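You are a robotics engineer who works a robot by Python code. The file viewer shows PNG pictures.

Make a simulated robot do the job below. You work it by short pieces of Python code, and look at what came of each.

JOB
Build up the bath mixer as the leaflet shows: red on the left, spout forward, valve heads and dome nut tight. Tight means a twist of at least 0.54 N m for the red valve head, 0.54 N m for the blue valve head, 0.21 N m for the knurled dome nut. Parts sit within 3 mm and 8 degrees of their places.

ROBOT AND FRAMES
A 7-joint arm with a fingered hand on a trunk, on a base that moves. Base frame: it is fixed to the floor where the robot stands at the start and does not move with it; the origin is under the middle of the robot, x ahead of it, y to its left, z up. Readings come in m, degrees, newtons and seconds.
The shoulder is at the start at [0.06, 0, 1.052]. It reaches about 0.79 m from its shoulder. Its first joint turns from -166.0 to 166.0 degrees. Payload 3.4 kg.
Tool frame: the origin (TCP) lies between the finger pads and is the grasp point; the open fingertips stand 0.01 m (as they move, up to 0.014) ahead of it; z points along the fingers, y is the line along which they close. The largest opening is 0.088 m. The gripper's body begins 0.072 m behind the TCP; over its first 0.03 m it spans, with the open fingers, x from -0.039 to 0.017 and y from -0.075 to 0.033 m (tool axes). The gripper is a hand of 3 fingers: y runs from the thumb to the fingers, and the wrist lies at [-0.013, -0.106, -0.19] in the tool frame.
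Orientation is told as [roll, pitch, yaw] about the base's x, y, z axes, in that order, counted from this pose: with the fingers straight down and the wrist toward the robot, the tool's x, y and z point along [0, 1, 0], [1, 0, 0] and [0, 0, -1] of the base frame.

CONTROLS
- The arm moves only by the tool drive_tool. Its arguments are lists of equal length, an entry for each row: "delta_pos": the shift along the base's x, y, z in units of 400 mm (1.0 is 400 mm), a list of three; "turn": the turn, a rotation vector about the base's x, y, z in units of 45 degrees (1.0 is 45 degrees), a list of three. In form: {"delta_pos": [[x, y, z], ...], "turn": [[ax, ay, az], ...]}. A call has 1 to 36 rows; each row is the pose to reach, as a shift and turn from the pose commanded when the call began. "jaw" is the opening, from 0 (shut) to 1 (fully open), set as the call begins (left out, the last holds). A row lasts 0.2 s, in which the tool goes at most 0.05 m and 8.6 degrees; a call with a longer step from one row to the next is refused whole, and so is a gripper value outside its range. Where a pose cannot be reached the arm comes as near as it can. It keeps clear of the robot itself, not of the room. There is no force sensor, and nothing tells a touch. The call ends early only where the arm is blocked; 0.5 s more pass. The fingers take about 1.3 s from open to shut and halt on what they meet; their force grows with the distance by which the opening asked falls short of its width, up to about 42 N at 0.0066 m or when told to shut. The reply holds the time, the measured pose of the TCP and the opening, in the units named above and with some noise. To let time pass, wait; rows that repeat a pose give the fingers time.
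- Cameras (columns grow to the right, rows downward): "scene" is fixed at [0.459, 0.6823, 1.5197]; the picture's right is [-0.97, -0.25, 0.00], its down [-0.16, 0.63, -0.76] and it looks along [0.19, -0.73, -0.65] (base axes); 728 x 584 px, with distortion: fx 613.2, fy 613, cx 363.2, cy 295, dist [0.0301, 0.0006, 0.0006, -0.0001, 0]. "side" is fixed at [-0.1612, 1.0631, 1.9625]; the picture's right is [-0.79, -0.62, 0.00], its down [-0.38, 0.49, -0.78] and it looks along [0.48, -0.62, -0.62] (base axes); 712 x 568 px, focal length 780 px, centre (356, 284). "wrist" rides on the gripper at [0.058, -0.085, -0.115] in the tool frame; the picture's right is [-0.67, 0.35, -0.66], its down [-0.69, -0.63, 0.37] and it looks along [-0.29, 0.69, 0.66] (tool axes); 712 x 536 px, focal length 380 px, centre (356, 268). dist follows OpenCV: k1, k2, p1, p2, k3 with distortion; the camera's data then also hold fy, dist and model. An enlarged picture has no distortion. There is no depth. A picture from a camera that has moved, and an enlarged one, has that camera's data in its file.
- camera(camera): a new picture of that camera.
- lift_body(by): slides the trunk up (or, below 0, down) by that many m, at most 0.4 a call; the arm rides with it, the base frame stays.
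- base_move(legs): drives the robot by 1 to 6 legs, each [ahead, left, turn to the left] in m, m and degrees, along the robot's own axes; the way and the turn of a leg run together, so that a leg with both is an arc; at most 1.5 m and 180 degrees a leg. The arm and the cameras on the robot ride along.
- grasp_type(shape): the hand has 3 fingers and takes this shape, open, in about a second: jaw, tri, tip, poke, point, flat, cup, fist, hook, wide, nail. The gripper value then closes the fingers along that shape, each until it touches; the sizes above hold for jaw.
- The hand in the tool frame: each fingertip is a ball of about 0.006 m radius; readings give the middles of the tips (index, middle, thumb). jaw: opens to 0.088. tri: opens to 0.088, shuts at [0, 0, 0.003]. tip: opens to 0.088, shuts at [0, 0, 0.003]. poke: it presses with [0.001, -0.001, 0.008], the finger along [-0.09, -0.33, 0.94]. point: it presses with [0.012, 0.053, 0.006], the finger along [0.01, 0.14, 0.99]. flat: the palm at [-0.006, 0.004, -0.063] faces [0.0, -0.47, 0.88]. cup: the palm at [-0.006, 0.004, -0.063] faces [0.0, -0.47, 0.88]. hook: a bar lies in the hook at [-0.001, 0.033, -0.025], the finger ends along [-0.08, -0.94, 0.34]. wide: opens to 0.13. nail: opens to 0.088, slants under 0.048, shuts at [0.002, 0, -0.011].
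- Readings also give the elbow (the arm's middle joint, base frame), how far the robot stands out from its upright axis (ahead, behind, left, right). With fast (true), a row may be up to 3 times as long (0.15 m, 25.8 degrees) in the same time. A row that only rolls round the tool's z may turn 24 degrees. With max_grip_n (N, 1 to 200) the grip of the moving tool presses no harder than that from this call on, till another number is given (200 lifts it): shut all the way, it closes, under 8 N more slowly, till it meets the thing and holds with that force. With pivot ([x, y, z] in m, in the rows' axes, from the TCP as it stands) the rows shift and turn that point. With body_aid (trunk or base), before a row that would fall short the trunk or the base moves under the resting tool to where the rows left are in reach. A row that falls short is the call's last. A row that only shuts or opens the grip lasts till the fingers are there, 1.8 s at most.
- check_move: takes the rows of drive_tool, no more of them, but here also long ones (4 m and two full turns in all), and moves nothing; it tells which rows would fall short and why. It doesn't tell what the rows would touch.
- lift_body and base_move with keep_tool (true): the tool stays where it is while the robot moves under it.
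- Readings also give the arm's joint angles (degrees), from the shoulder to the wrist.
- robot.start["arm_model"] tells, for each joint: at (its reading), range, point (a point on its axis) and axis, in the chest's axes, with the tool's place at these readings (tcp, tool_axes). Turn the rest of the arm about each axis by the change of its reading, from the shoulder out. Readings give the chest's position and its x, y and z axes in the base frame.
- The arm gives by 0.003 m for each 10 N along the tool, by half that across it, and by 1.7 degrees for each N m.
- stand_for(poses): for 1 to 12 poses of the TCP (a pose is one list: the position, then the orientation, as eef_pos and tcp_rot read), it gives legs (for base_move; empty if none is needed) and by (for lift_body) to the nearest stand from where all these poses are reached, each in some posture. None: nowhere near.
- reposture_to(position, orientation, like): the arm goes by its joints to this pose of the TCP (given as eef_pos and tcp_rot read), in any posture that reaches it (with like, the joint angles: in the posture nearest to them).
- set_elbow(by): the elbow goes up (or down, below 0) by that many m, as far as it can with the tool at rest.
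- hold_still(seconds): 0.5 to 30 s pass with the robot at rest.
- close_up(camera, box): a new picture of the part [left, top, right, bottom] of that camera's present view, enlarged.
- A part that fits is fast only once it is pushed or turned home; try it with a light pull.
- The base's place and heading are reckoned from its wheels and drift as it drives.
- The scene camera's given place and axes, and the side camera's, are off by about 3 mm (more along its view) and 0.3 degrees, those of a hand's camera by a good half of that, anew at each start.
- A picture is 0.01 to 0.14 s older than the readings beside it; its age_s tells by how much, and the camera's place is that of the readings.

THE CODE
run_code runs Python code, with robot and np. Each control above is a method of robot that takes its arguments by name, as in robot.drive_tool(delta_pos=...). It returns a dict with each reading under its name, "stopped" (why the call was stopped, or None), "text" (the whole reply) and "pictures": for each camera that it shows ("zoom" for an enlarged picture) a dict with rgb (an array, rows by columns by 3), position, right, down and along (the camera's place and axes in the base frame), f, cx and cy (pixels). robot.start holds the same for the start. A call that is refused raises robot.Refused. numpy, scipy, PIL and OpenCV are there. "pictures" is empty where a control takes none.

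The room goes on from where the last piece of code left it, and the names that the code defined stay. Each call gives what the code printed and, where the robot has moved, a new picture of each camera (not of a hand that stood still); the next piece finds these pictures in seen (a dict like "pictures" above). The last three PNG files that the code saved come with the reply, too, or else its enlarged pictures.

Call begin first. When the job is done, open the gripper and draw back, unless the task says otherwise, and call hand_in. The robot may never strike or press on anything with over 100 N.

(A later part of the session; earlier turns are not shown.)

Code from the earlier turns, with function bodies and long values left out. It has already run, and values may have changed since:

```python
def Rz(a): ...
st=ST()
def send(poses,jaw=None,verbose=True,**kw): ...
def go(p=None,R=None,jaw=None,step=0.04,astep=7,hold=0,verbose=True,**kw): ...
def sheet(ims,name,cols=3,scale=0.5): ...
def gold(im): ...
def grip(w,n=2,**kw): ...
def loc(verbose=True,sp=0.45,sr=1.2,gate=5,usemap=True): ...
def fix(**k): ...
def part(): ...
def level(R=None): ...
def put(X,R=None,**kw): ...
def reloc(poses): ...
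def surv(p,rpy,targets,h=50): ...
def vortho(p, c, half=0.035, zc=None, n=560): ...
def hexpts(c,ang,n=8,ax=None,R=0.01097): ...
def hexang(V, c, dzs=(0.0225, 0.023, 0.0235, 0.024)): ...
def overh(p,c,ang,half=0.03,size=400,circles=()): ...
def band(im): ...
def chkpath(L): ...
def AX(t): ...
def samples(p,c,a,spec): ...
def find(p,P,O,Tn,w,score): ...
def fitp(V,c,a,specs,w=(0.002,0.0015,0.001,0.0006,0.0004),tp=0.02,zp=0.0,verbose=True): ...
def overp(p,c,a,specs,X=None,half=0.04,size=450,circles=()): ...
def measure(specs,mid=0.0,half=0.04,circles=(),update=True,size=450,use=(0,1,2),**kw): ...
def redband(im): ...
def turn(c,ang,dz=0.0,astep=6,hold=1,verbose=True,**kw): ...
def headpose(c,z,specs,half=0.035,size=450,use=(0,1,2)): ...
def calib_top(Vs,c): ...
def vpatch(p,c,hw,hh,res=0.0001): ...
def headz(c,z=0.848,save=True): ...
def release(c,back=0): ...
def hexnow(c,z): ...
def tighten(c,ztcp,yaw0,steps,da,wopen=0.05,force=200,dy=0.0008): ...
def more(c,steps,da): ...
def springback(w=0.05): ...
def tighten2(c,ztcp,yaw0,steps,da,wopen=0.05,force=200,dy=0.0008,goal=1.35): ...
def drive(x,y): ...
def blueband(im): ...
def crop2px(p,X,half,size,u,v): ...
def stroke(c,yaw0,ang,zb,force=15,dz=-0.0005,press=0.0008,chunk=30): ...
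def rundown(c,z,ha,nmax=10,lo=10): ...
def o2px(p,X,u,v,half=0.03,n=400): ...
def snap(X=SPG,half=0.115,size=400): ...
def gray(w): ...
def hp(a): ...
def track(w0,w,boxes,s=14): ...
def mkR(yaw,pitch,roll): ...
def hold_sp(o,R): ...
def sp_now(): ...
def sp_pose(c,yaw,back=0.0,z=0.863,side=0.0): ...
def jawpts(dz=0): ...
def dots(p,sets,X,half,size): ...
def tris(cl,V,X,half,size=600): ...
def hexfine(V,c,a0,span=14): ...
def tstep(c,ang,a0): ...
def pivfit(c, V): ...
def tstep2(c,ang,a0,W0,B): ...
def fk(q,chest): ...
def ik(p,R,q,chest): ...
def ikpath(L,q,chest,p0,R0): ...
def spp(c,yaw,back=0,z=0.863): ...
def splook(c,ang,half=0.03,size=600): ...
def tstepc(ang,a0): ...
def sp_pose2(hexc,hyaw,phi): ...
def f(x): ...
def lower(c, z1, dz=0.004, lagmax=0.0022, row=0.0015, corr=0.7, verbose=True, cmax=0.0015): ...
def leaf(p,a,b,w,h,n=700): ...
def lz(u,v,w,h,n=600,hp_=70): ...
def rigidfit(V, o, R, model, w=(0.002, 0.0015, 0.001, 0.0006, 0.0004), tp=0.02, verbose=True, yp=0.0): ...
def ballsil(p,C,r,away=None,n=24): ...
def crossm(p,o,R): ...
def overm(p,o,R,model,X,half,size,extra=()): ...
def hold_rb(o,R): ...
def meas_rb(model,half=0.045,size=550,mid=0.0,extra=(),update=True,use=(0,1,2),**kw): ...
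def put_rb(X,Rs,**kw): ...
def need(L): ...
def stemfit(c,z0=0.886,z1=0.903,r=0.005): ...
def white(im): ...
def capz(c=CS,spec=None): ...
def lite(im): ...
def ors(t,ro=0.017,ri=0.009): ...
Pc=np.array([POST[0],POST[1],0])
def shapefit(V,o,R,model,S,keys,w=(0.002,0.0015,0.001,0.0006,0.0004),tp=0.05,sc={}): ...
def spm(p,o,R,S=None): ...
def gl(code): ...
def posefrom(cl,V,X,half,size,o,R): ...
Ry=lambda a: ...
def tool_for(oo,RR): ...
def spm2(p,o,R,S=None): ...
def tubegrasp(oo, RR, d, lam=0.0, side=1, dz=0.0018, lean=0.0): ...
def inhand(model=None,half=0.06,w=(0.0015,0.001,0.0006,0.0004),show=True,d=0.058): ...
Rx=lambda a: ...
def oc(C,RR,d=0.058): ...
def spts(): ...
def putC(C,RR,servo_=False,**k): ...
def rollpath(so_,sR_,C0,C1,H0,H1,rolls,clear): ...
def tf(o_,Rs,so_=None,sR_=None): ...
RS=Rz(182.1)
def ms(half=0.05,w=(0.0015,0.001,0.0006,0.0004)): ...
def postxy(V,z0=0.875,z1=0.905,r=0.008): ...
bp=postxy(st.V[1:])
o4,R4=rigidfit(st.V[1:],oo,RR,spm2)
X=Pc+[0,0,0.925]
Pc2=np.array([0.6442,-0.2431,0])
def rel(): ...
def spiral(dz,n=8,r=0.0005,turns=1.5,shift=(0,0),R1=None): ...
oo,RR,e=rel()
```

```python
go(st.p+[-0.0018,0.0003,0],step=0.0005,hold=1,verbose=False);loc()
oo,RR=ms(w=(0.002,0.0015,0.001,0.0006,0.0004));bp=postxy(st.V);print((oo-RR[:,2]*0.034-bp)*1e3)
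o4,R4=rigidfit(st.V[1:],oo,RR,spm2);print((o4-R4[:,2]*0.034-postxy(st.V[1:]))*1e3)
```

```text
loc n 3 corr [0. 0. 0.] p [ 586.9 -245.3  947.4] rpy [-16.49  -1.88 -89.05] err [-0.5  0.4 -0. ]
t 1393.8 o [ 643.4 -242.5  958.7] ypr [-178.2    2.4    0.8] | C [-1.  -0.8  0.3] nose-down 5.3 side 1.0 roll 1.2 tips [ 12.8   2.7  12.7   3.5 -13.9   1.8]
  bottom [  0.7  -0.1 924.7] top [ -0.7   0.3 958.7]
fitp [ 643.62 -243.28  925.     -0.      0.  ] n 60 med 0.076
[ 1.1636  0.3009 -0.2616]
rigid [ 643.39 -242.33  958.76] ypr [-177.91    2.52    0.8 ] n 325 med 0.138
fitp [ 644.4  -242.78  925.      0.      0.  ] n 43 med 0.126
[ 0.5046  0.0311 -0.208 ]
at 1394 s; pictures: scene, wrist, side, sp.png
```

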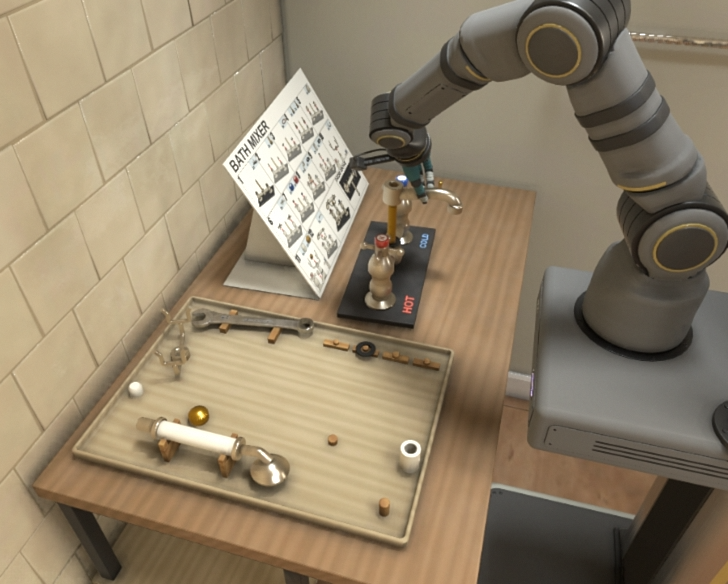

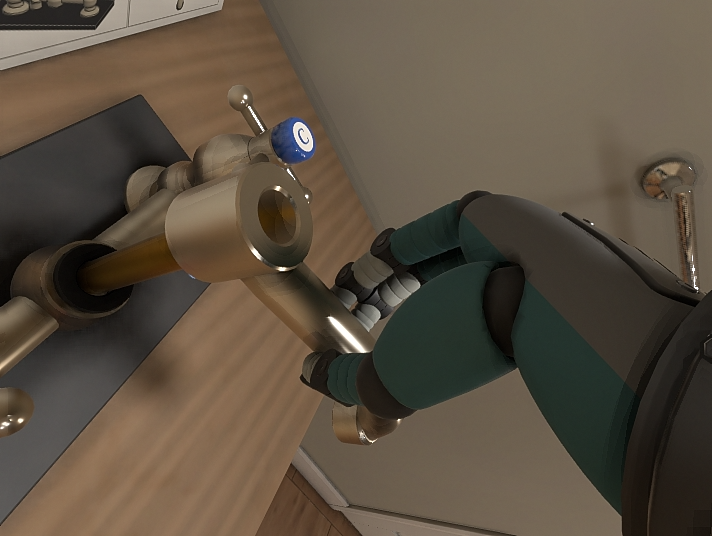

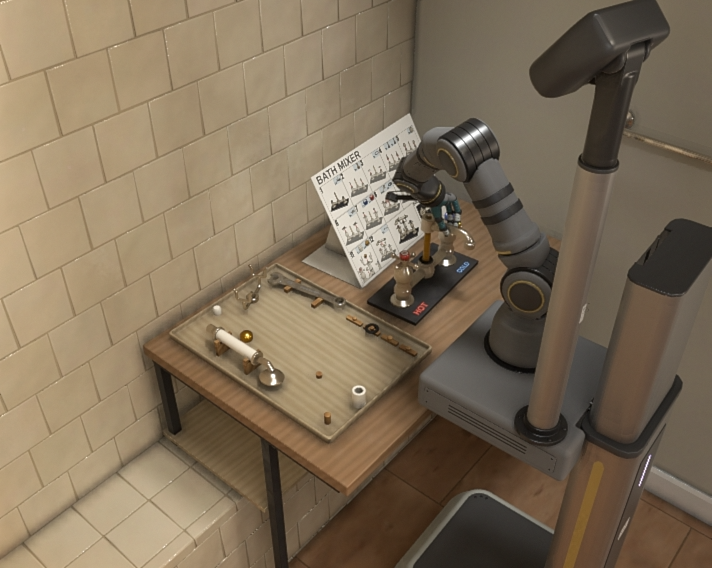

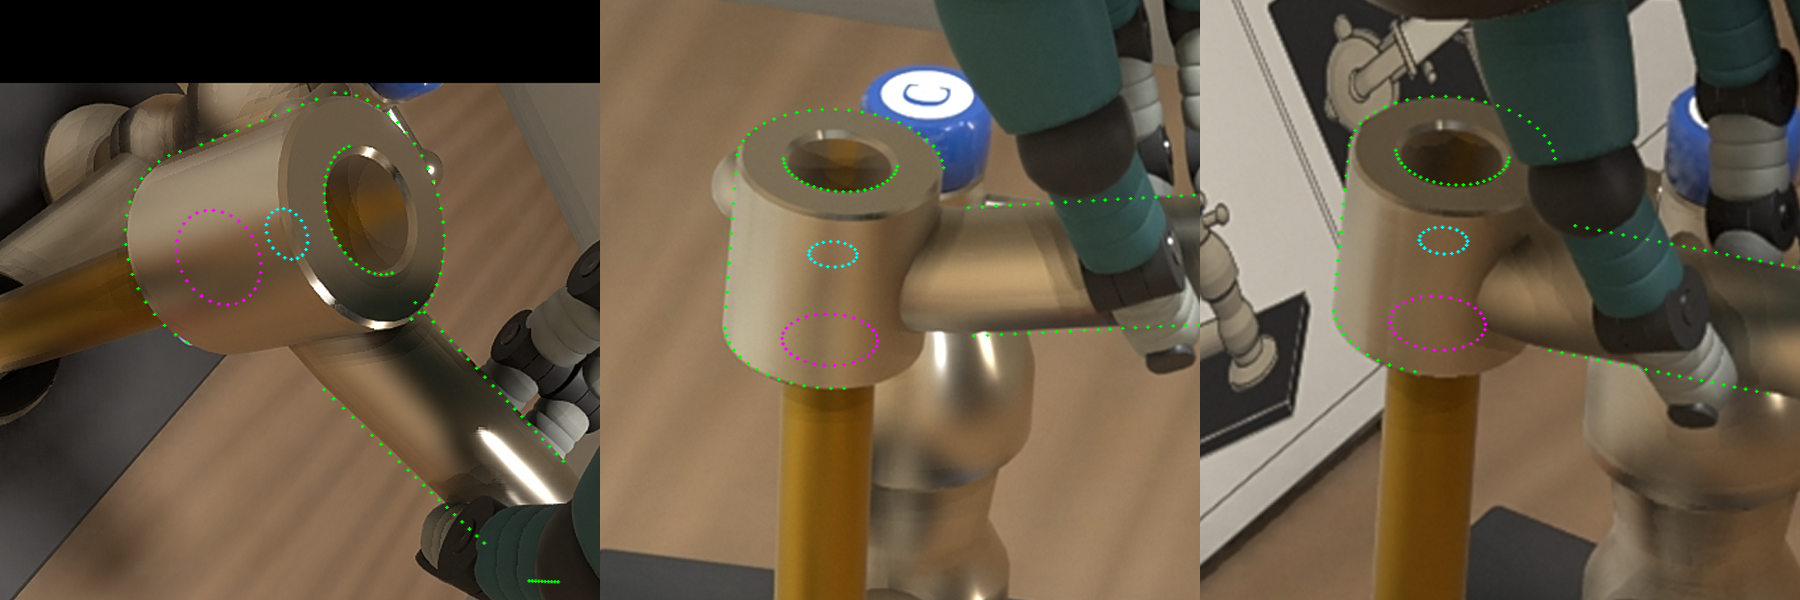

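```python
def rel():
    oo,RR=ms(w=(0.002,0.0015,0.001,0.0006,0.0004))
    bp,_=fitp(st.V,Pc2+[0,0,0.925],np.array([0,0,1.]),[('cyl',-0.05,-0.02,0.008,gold)],tp=5,zp=5,w=(0.001,0.0006,0.0004),verbose=False)
    o4,R4=rigidfit(st.V[1:],oo,RR,spm2,verbose=False)
    e=oo-RR[:,2]*0.034-bp;e2=o4-R4[:,2]*0.034-[0.6444,-0.2428,0.925]
    print('  rel',np.round(e*1e3,2),'fixed',np.round(e2*1e3,2));return oo,RR,e,e2
go(st.p+[-0.0014,0,0],step=0.0005,hold=1,verbose=False);loc()
oo,RR,e,e2=rel()
```

```text
loc n 2 corr [0. 0. 0.] p [ 585.8 -246.2  947.8] rpy [-16.5   -1.83 -89.  ] err [-0.1 -0.5  0.3]
t 1394.8 o [ 643.3 -242.7  955.6] ypr [-177.9    0.1    1.1] | C [-0.1 -1.3  1.2] nose-down 2.9 side 1.3 roll 0.8 tips [ 12.8   2.7  12.7   3.5 -14.6   2.3]
  bottom [ -0.7  -0.5 921.6] top [ -0.8   0.2 955.6]
  rel [-0.14 -0.19 -3.36] fixed [-0.93 -0.4  -3.33]
at 1395 s; pictures: scene, wrist, side, sp.png
```

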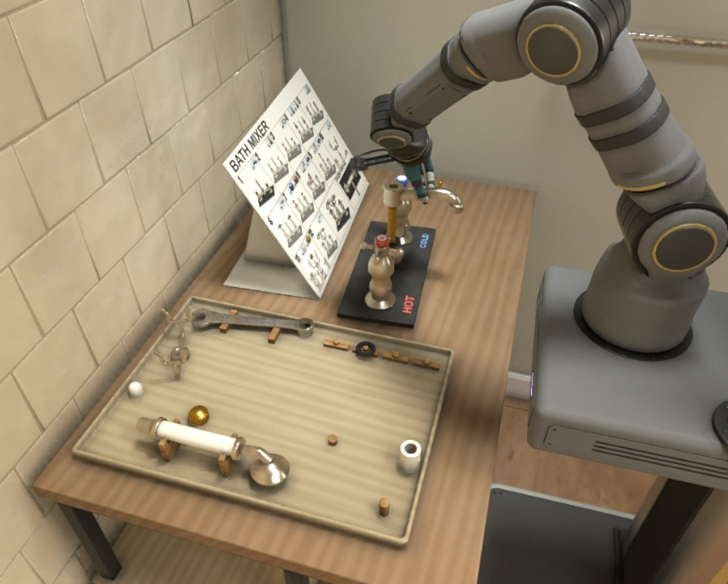

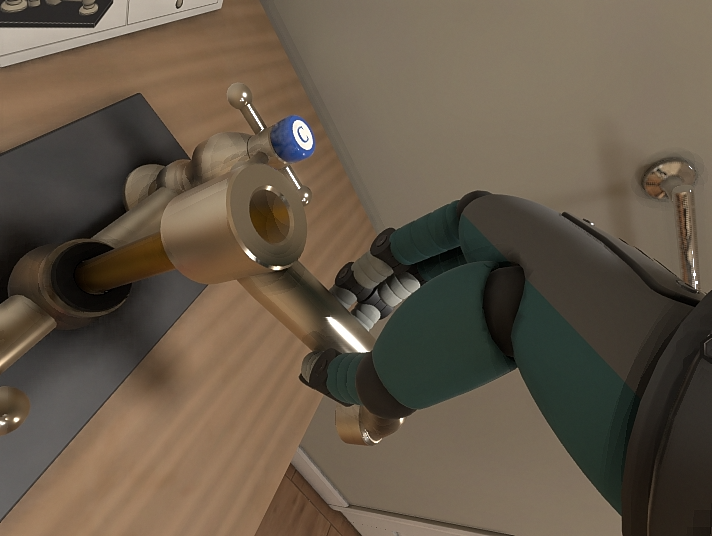

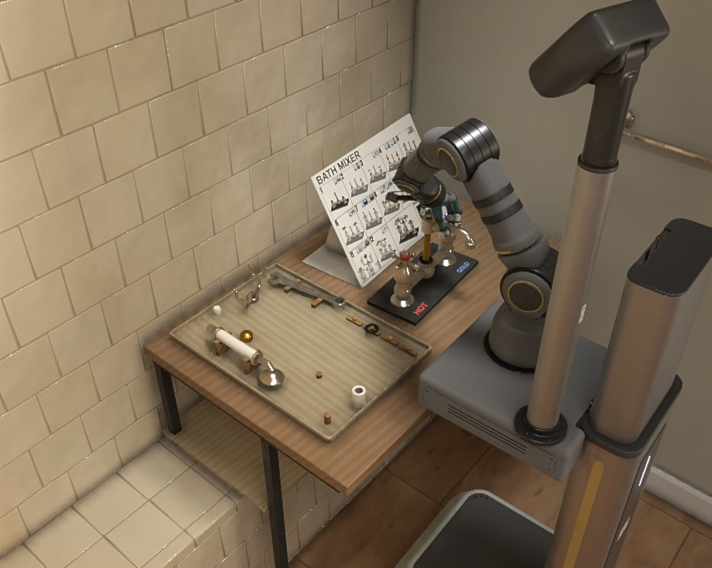

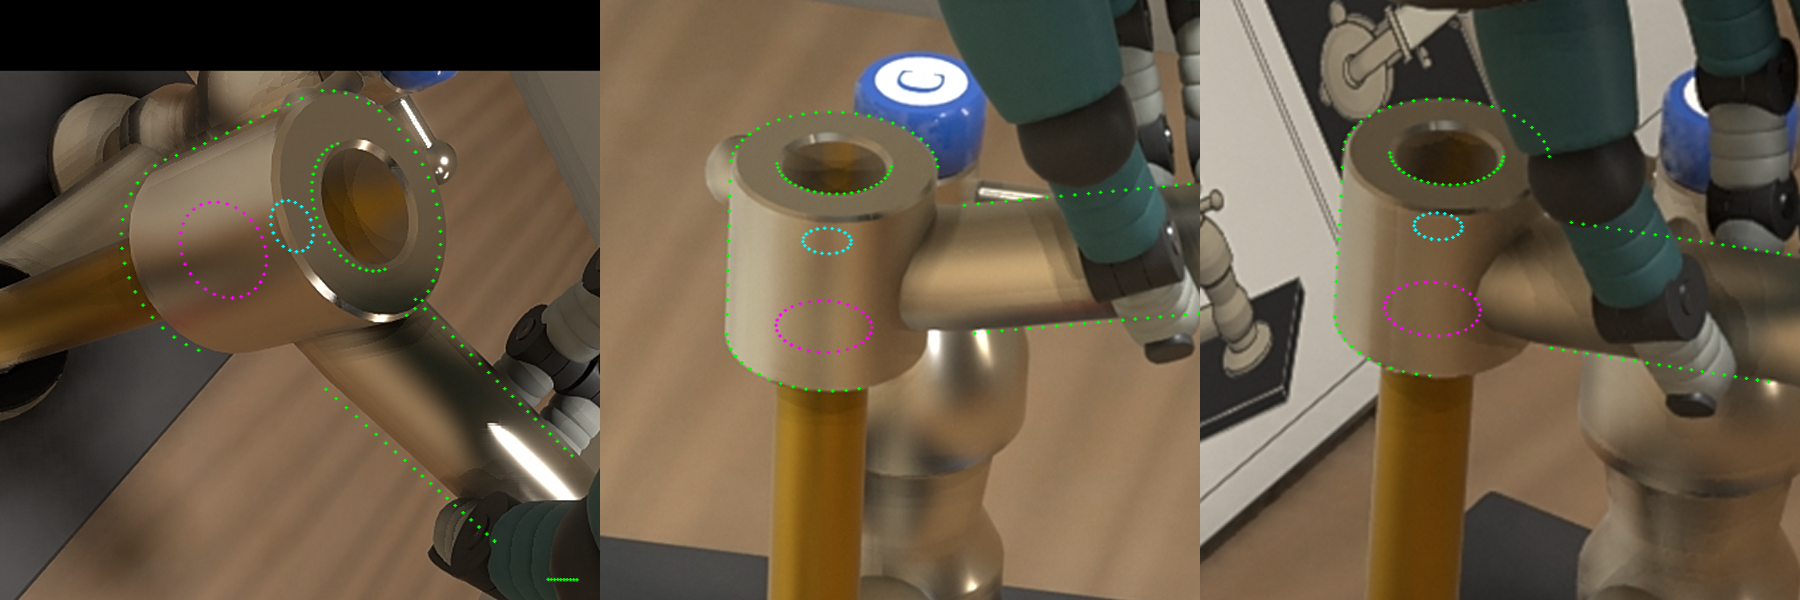

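```python
for dz,dx in ((0.008,0.0004),(0.012,0),(0.015,0)):
    z0=oo[2]
    go(st.p+[dx,0,-dz],step=0.003,hold=1,verbose=False);loc(verbose=False)
    oo,RR=ms(w=(0.002,0.0015,0.001,0.0006,0.0004))
    print('moved',round((z0-oo[2])*1e3,1),'lag',np.round((st.mp-st.p)*1e3,1))
    if z0-oo[2]<dz-0.003: break
```

```text
t 1395.7 o [ 642.5 -243.5  949.7] ypr [-177.9    2.5    0.8] | C [-1.  -0.6  0.9] nose-down 5.5 side 1.2 roll 1.1 tips [ 12.8   2.7  12.7   3.5 -14.6   2.3]
  bottom [ -0.1  -1.1 915.7] top [ -1.6  -0.6 949.7]
moved 5.9 lag [-0.2 -0.6 -0.5]
t 1397.0 o [ 642.6 -243.6  939. ] ypr [-179.     3.4    1.5] | C [-0.9 -0.8  0.5] nose-down 6.2 side 0.0 roll 0.4 tips [ 12.1   3.   12.8   3.8 -15.    1.9]
  bottom [  0.6  -1.5 905. ] top [ -1.5  -0.7 939. ]
moved 10.7 lag [-0.1  0.1 -0.6]
t 1398.8 o [ 642.7 -242.5  928.8] ypr [-179.    5.   -0.] | C [-0.1 -2.8 -1.9] nose-down 7.8 side 0.4 roll 2.0 tips [ 8.2  3.3  5.9  2.8 -7.6  1.9]
  bottom [  1.5   0.4 894.9] top [ -1.4   0.4 928.8]
moved 10.2 lag [-1.  -0.6  0.7]
at 1399 s; pictures: scene, wrist, side, sp.png
```

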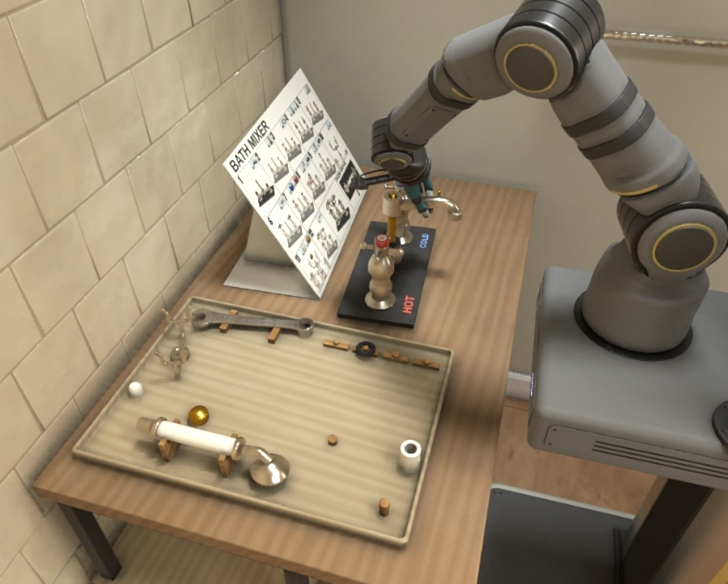

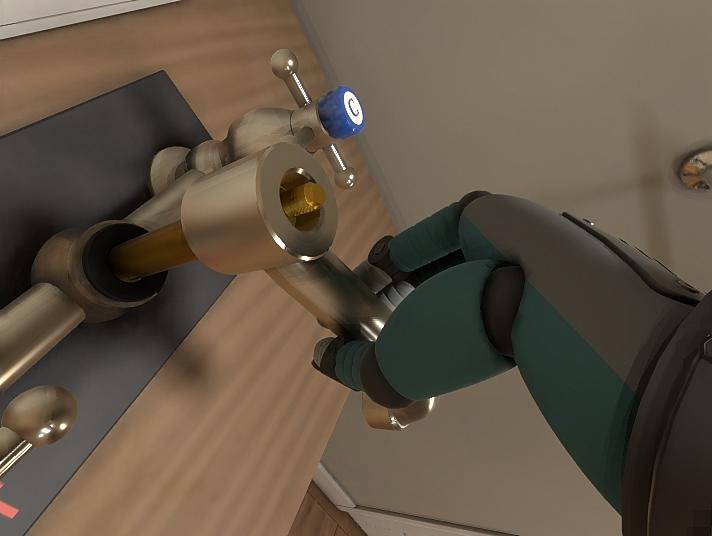

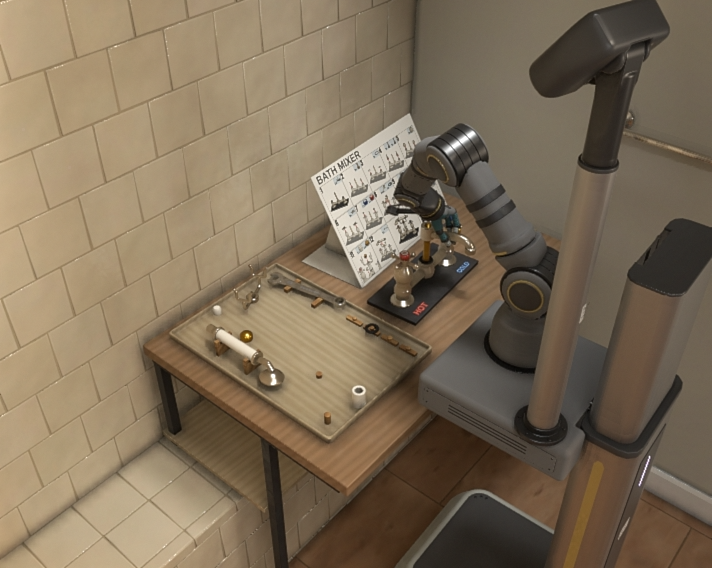

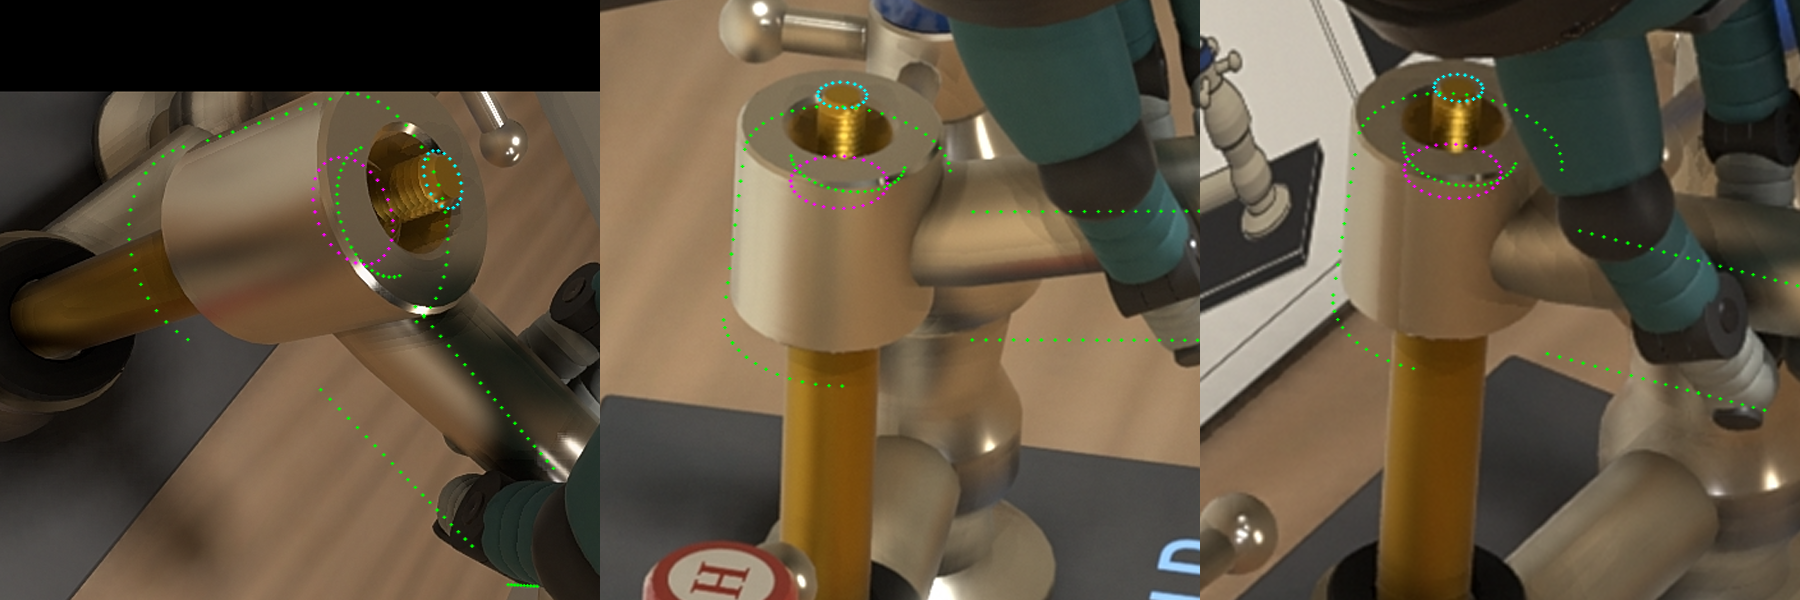

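```python
def onpost(z,h=182,w=(0.003,0.002,0.0015,0.001,0.0006,0.0004)):
    hold_rb(Pc2+[0,0,z],Rz(h)@Ry(1.5));return ms(half=0.06,w=w)
oo,RR=onpost(0.9365)
print(st.last['opening'])
go(st.p+[-0.014,-0.0005,0.003],step=0.003,hold=1,verbose=False);loc(verbose=False)
hold_rb(oo,RR);oo,RR=ms(half=0.06,w=(0.003,0.002,0.0015,0.001,0.0006,0.0004))
```

```text
t 1398.8 o [ 644.1 -242.1  935.5] ypr [-174.     0.6    1.9] | C [ -2.5   2.6 -12.6] nose-down 3.6 side 4.9 roll 0.1 tips [ 8.2  3.3  5.9  2.8 -7.6  1.9]
  bottom [  0.5  -0.3 901.5] top [ -0.    0.8 935.5]
0.0053
t 1400.4 o [ 644.8 -243.6  932.8] ypr [-176.4   -1.6    1.9] | C [ 11.3   2.1 -13.6] nose-down 1.4 side 2.7 roll -0.1 tips [  9.2   3.9   7.9   3.9 -11.1   3. ]
  bottom [ -0.2  -1.9 898.9] top [  0.7  -0.8 932.8]
at 1400 s; pictures: scene, wrist, side, sp.png
```

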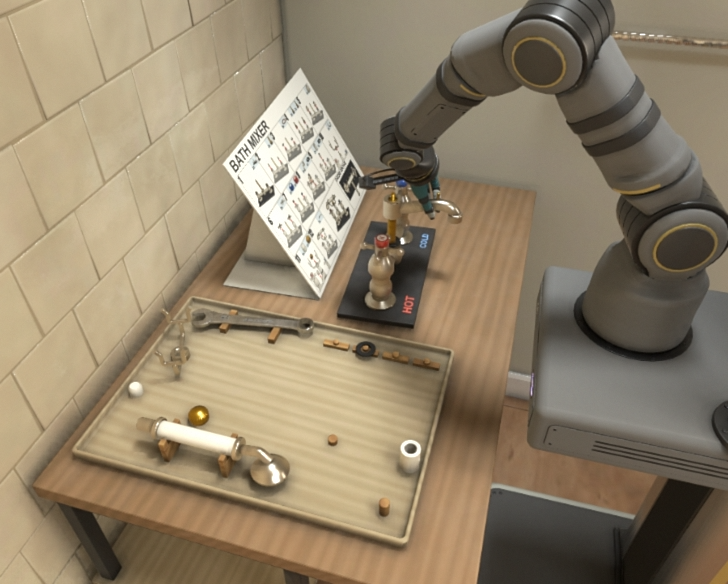

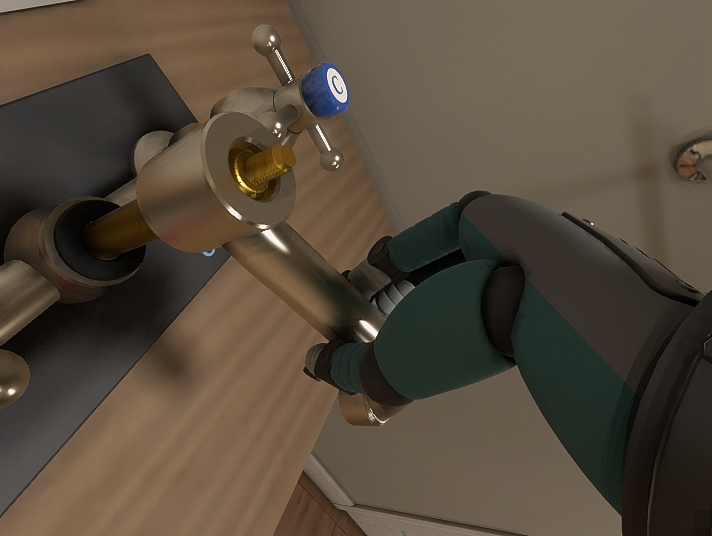

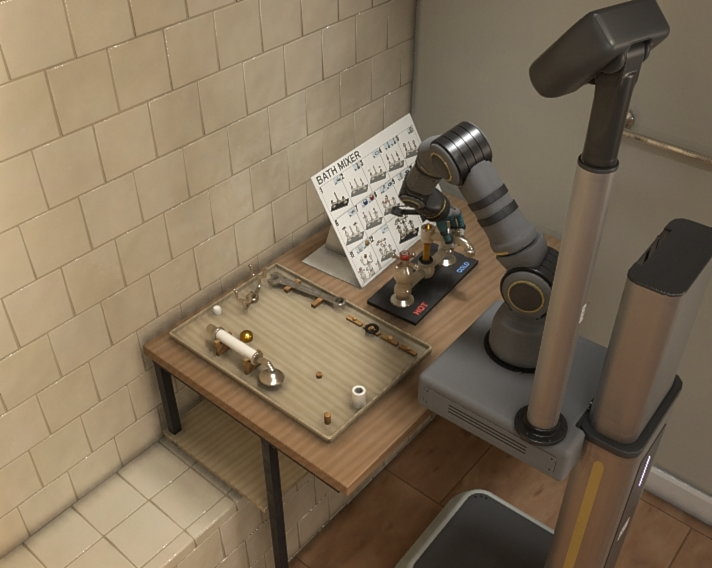

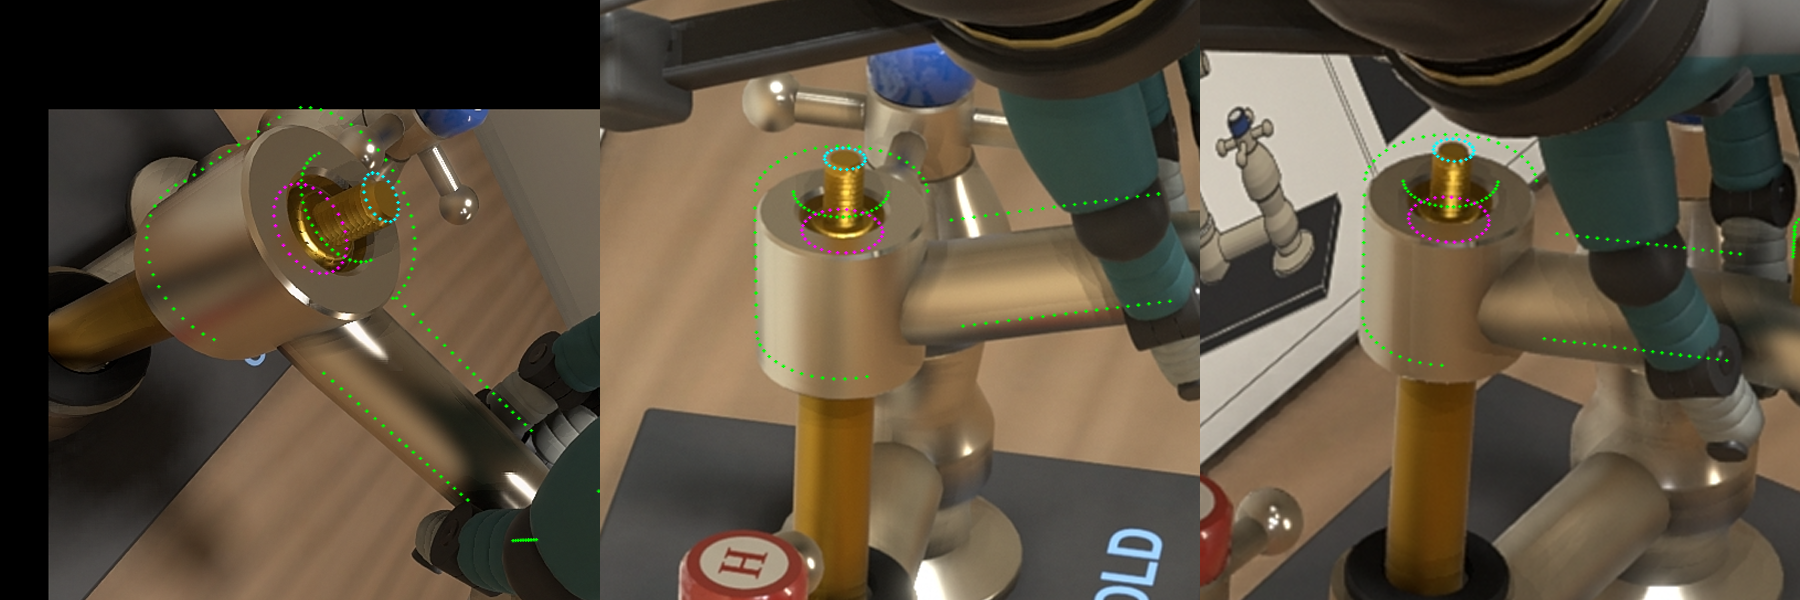

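```python
oo,RR=onpost(0.928)
for dz in (0.012,0.015,0.015):
    z0=oo[2]
    go(st.p+[0,0,-dz],step=0.002,hold=1,verbose=False);loc(verbose=False)
    oo,RR=ms(half=0.06,w=(0.003,0.002,0.0015,0.001,0.0006,0.0004))
    print('moved',round((z0-oo[2])*1e3,1),'lag',np.round((st.mp-st.p)*1e3,1),st.mp)
    if z0-oo[2]<dz-0.002: break
```

```text
t 1400.4 o [ 644.3 -243.3  929.4] ypr [-177.1   -2.    -0.9] | C [ 11.5   0.5 -10.6] nose-down 1.0 side 2.7 roll 2.8 tips [  9.2   3.9   7.9   3.9 -11.1   3. ]
  bottom [ -1.    0.1 895.4] top [  0.2  -0.4 929.4]
t 1401.9 o [ 644.6 -243.1  917. ] ypr [-175.8   -1.6    2.4] | C [11.7  1.5 -9.5] nose-down 1.4 side 3.0 roll -0.7 tips [  9.2   3.9   7.9   3.9 -11.1   3. ]
  bottom [ -0.3  -1.8 883. ] top [  0.5  -0.3 917. ]
moved 12.4 lag [ 0.2 -0.5  0.4] [ 0.5726 -0.2467  0.9039]
t 1404.5 o [ 645.2 -243.6  899.6] ypr [-176.1   -2.4    2.8] | C [13.   1.5 -8.5] nose-down 0.6 side 2.7 roll -1.1 tips [  9.2   3.9   7.9   3.9 -11.1   3. ]
  bottom [ -0.3  -2.6 865.7] top [  1.1  -0.8 899.6]
moved 17.4 lag [-0.2 -0.8  0.2] [ 0.5721 -0.247   0.8887]
t 1406.4 o [ 644.5 -242.   887.1] ypr [-176.3   -1.8    2.5] | C [11.6  1.3 -9.6] nose-down 1.2 side 2.6 roll -0.7 tips [  9.2   3.9   7.9   3.9 -11.1   3. ]
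  bottom [ -0.5  -0.7 853.2] top [  0.4   0.9 887.1]
moved 12.5 lag [0.2 0.9 0.6] [ 0.5725 -0.2453  0.8741]
at 1406 s; pictures: scene, wrist, side, sp.png
```

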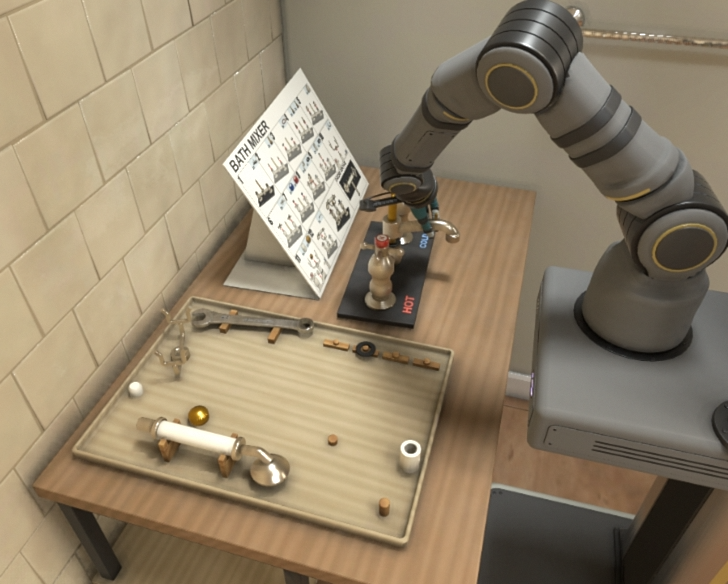

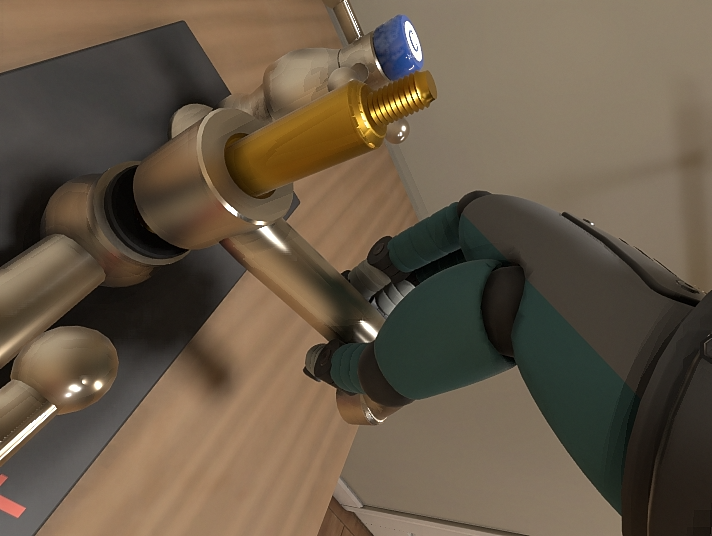

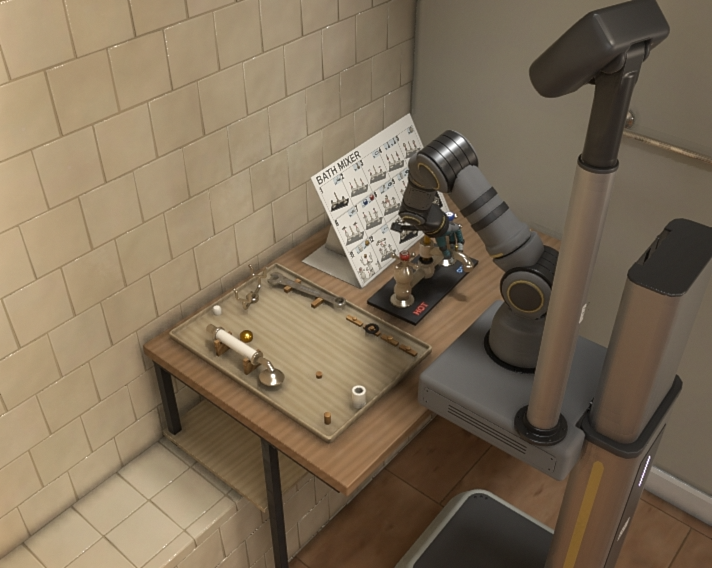

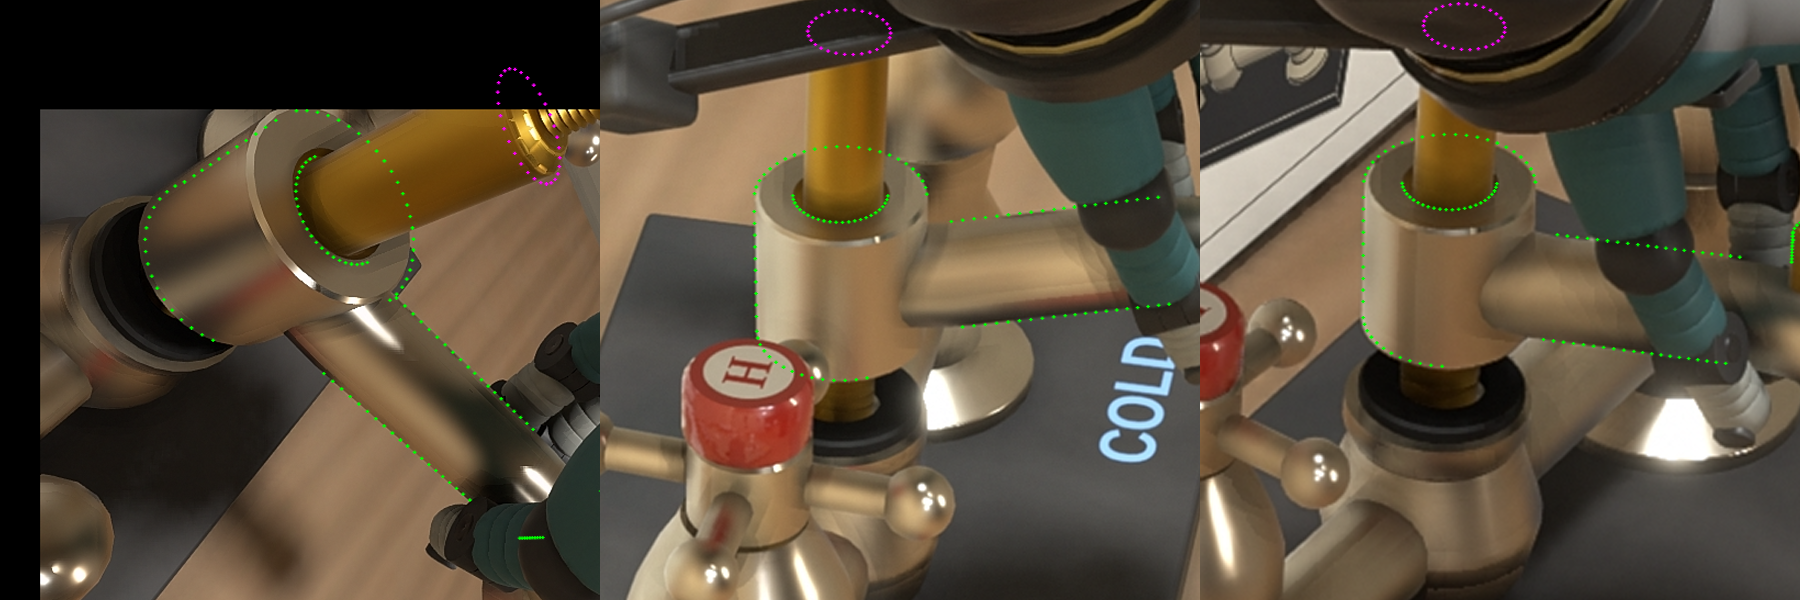

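```python
go(st.p+[0,0.002,-0.014],step=0.002,hold=1,verbose=False);loc(verbose=False)
oo,RR=ms(half=0.06,w=(0.003,0.002,0.0015,0.001,0.0006,0.0004))
go(st.p+[0,0,-0.006],step=0.0015,hold=1,verbose=False);loc(verbose=False)
oo,RR=onpost(0.871)
```

```text
t 1408.3 o [ 644.5 -242.   872.3] ypr [-178.1   -2.1    1.8] | C [ 12.5   0.7 -10.7] nose-down 0.8 side 1.1 roll 0.1 tips [  9.2   3.9   7.9   3.9 -11.1   3. ]
  bottom [ -0.8  -0.3 838.3] top [  0.4   0.8 872.3]
t 1409.4 o [ 643.6 -242.6  872.3] ypr [-178.1    2.1    1.8] | C [ 12.2   1.6 -11.2] nose-down 5.0 side 0.9 roll 0.1 tips [  9.2   3.9   7.9   3.9 -11.1   3. ]
  bottom [  0.8  -0.8 838.3] top [ -0.5   0.3 872.3]
at 1409 s; pictures: scene, wrist, side, sp.png
```

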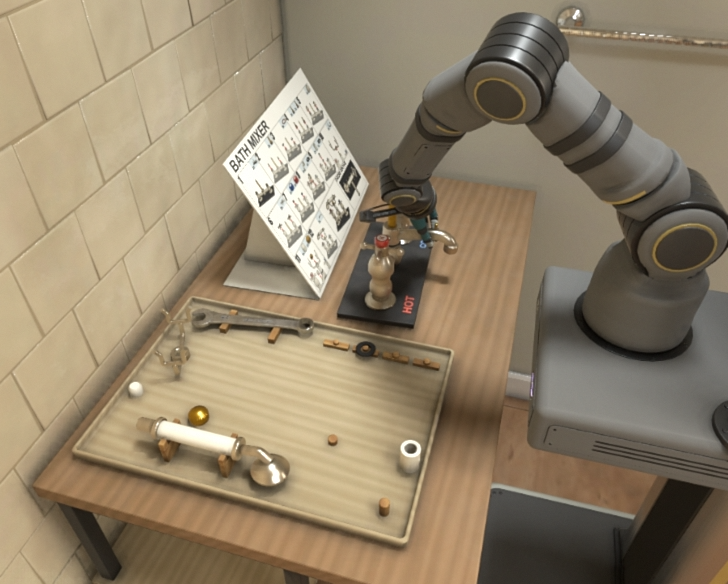

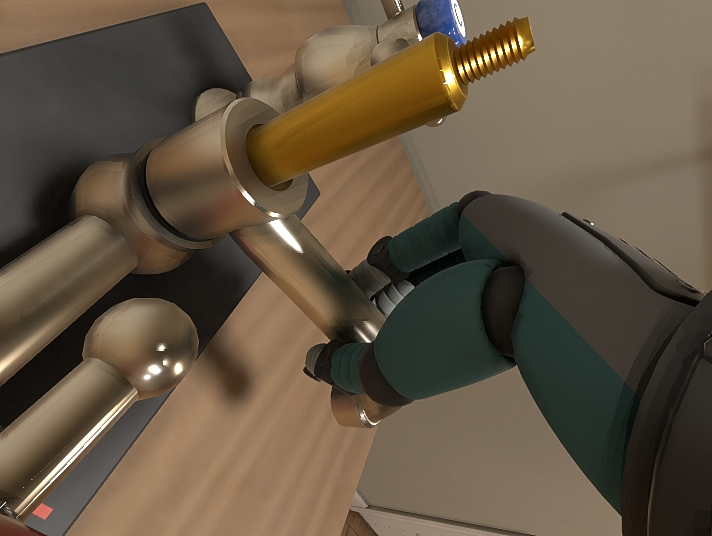

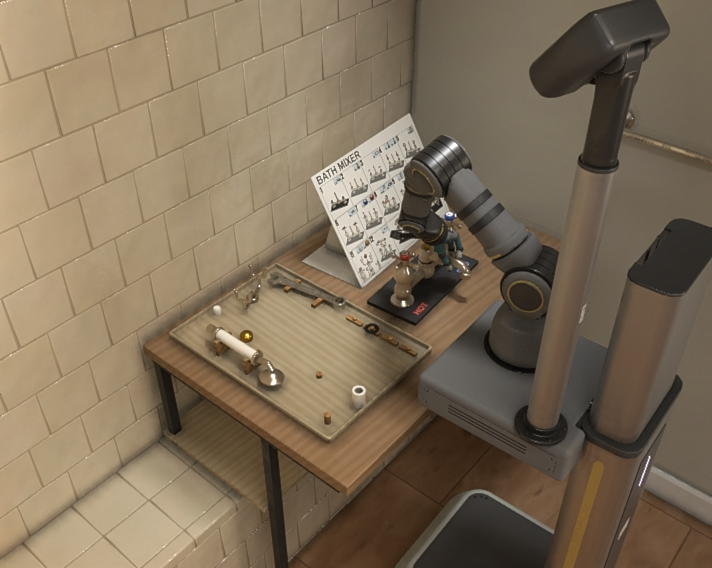

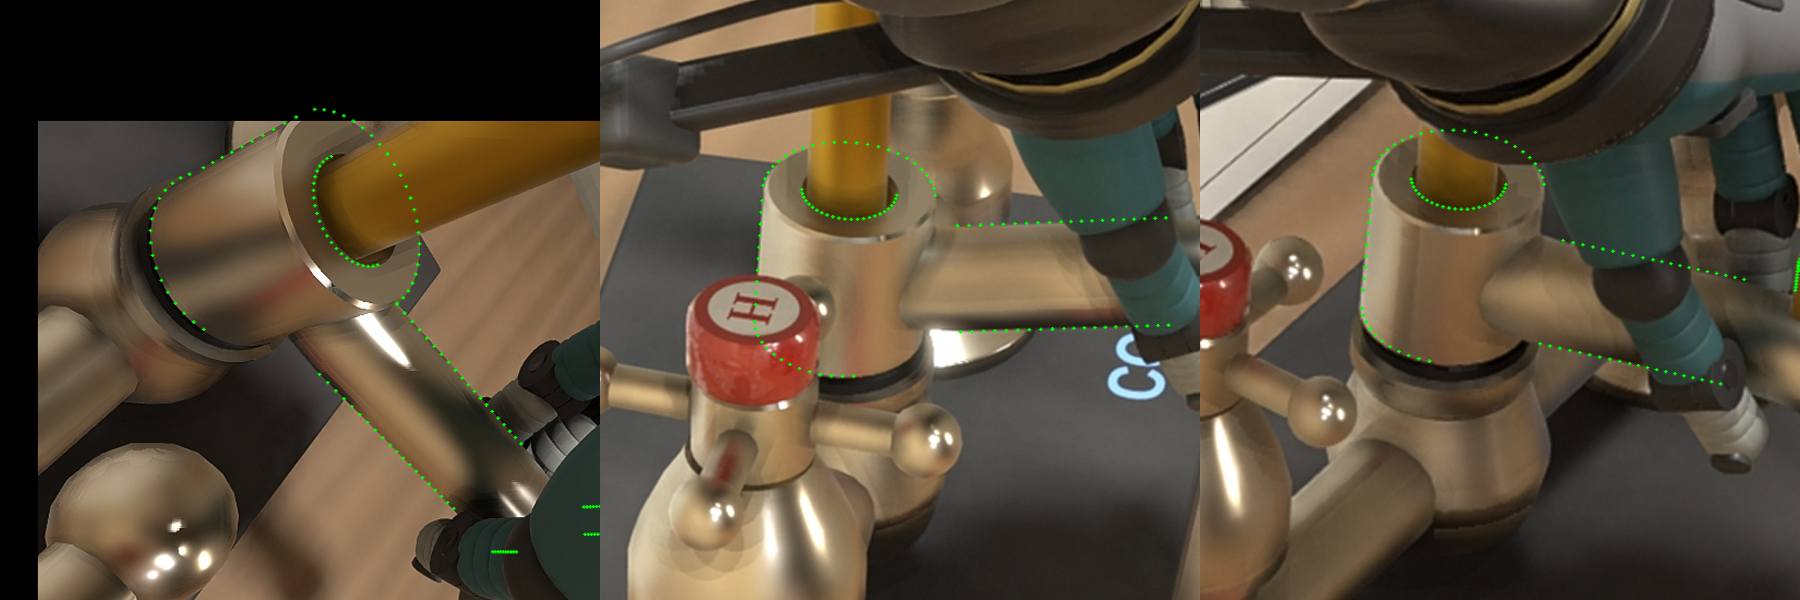

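```python
grip(0.046,n=5,max_grip_n=5)
go(st.p+[-0.004,0,0.06],step=0.012,verbose=False)
L=[([0.59,-0.24,1.0],[-8,0,-80]),([0.63,-0.2,1.0],[0,0,-35])]
need(L)
go(*L[0],step=0.02);go(*L[1],hold=1);fix()
oo,RR=onpost(0.872);SPF=(oo,RR)
```

```text
t=1415.0 pos=[ 0.5914 -0.2394  0.9997] rot=[ -7.8  -0.1 -80. ] open=0.0451 stop=None q=[-11.6, 13.9, -36.8, 117.3, -40.4, 42.7, 82.1]
t=1416.9 pos=[ 0.6315 -0.2008  1.0001] rot=[  0.2  -0.4 -34.6] open=0.0451 stop=None q=[5.5, 4.4, -24.0, 126.3, -7.0, 12.5, 12.0]
loc n 236 corr [-1.   0.5 -0.7] p [ 628.7 -201.  1000.3] rpy [  0.19  -0.3  -34.74] err [-1.3 -1.   0.3]
t 1416.9 o [ 643.5 -242.6  872.2] ypr [-179.5    2.     1.2] | C [-59.6 -11.8 138.8] nose-down -12.0 side -53.3 roll -2.0 tips [ 28.6   3.2  28.6   3.3 -30.1   2.1]
  bottom [  0.6  -0.4 838.3] top [ -0.6   0.2 872.2]
at 1417 s; pictures: scene, wrist, side, sp.png
```

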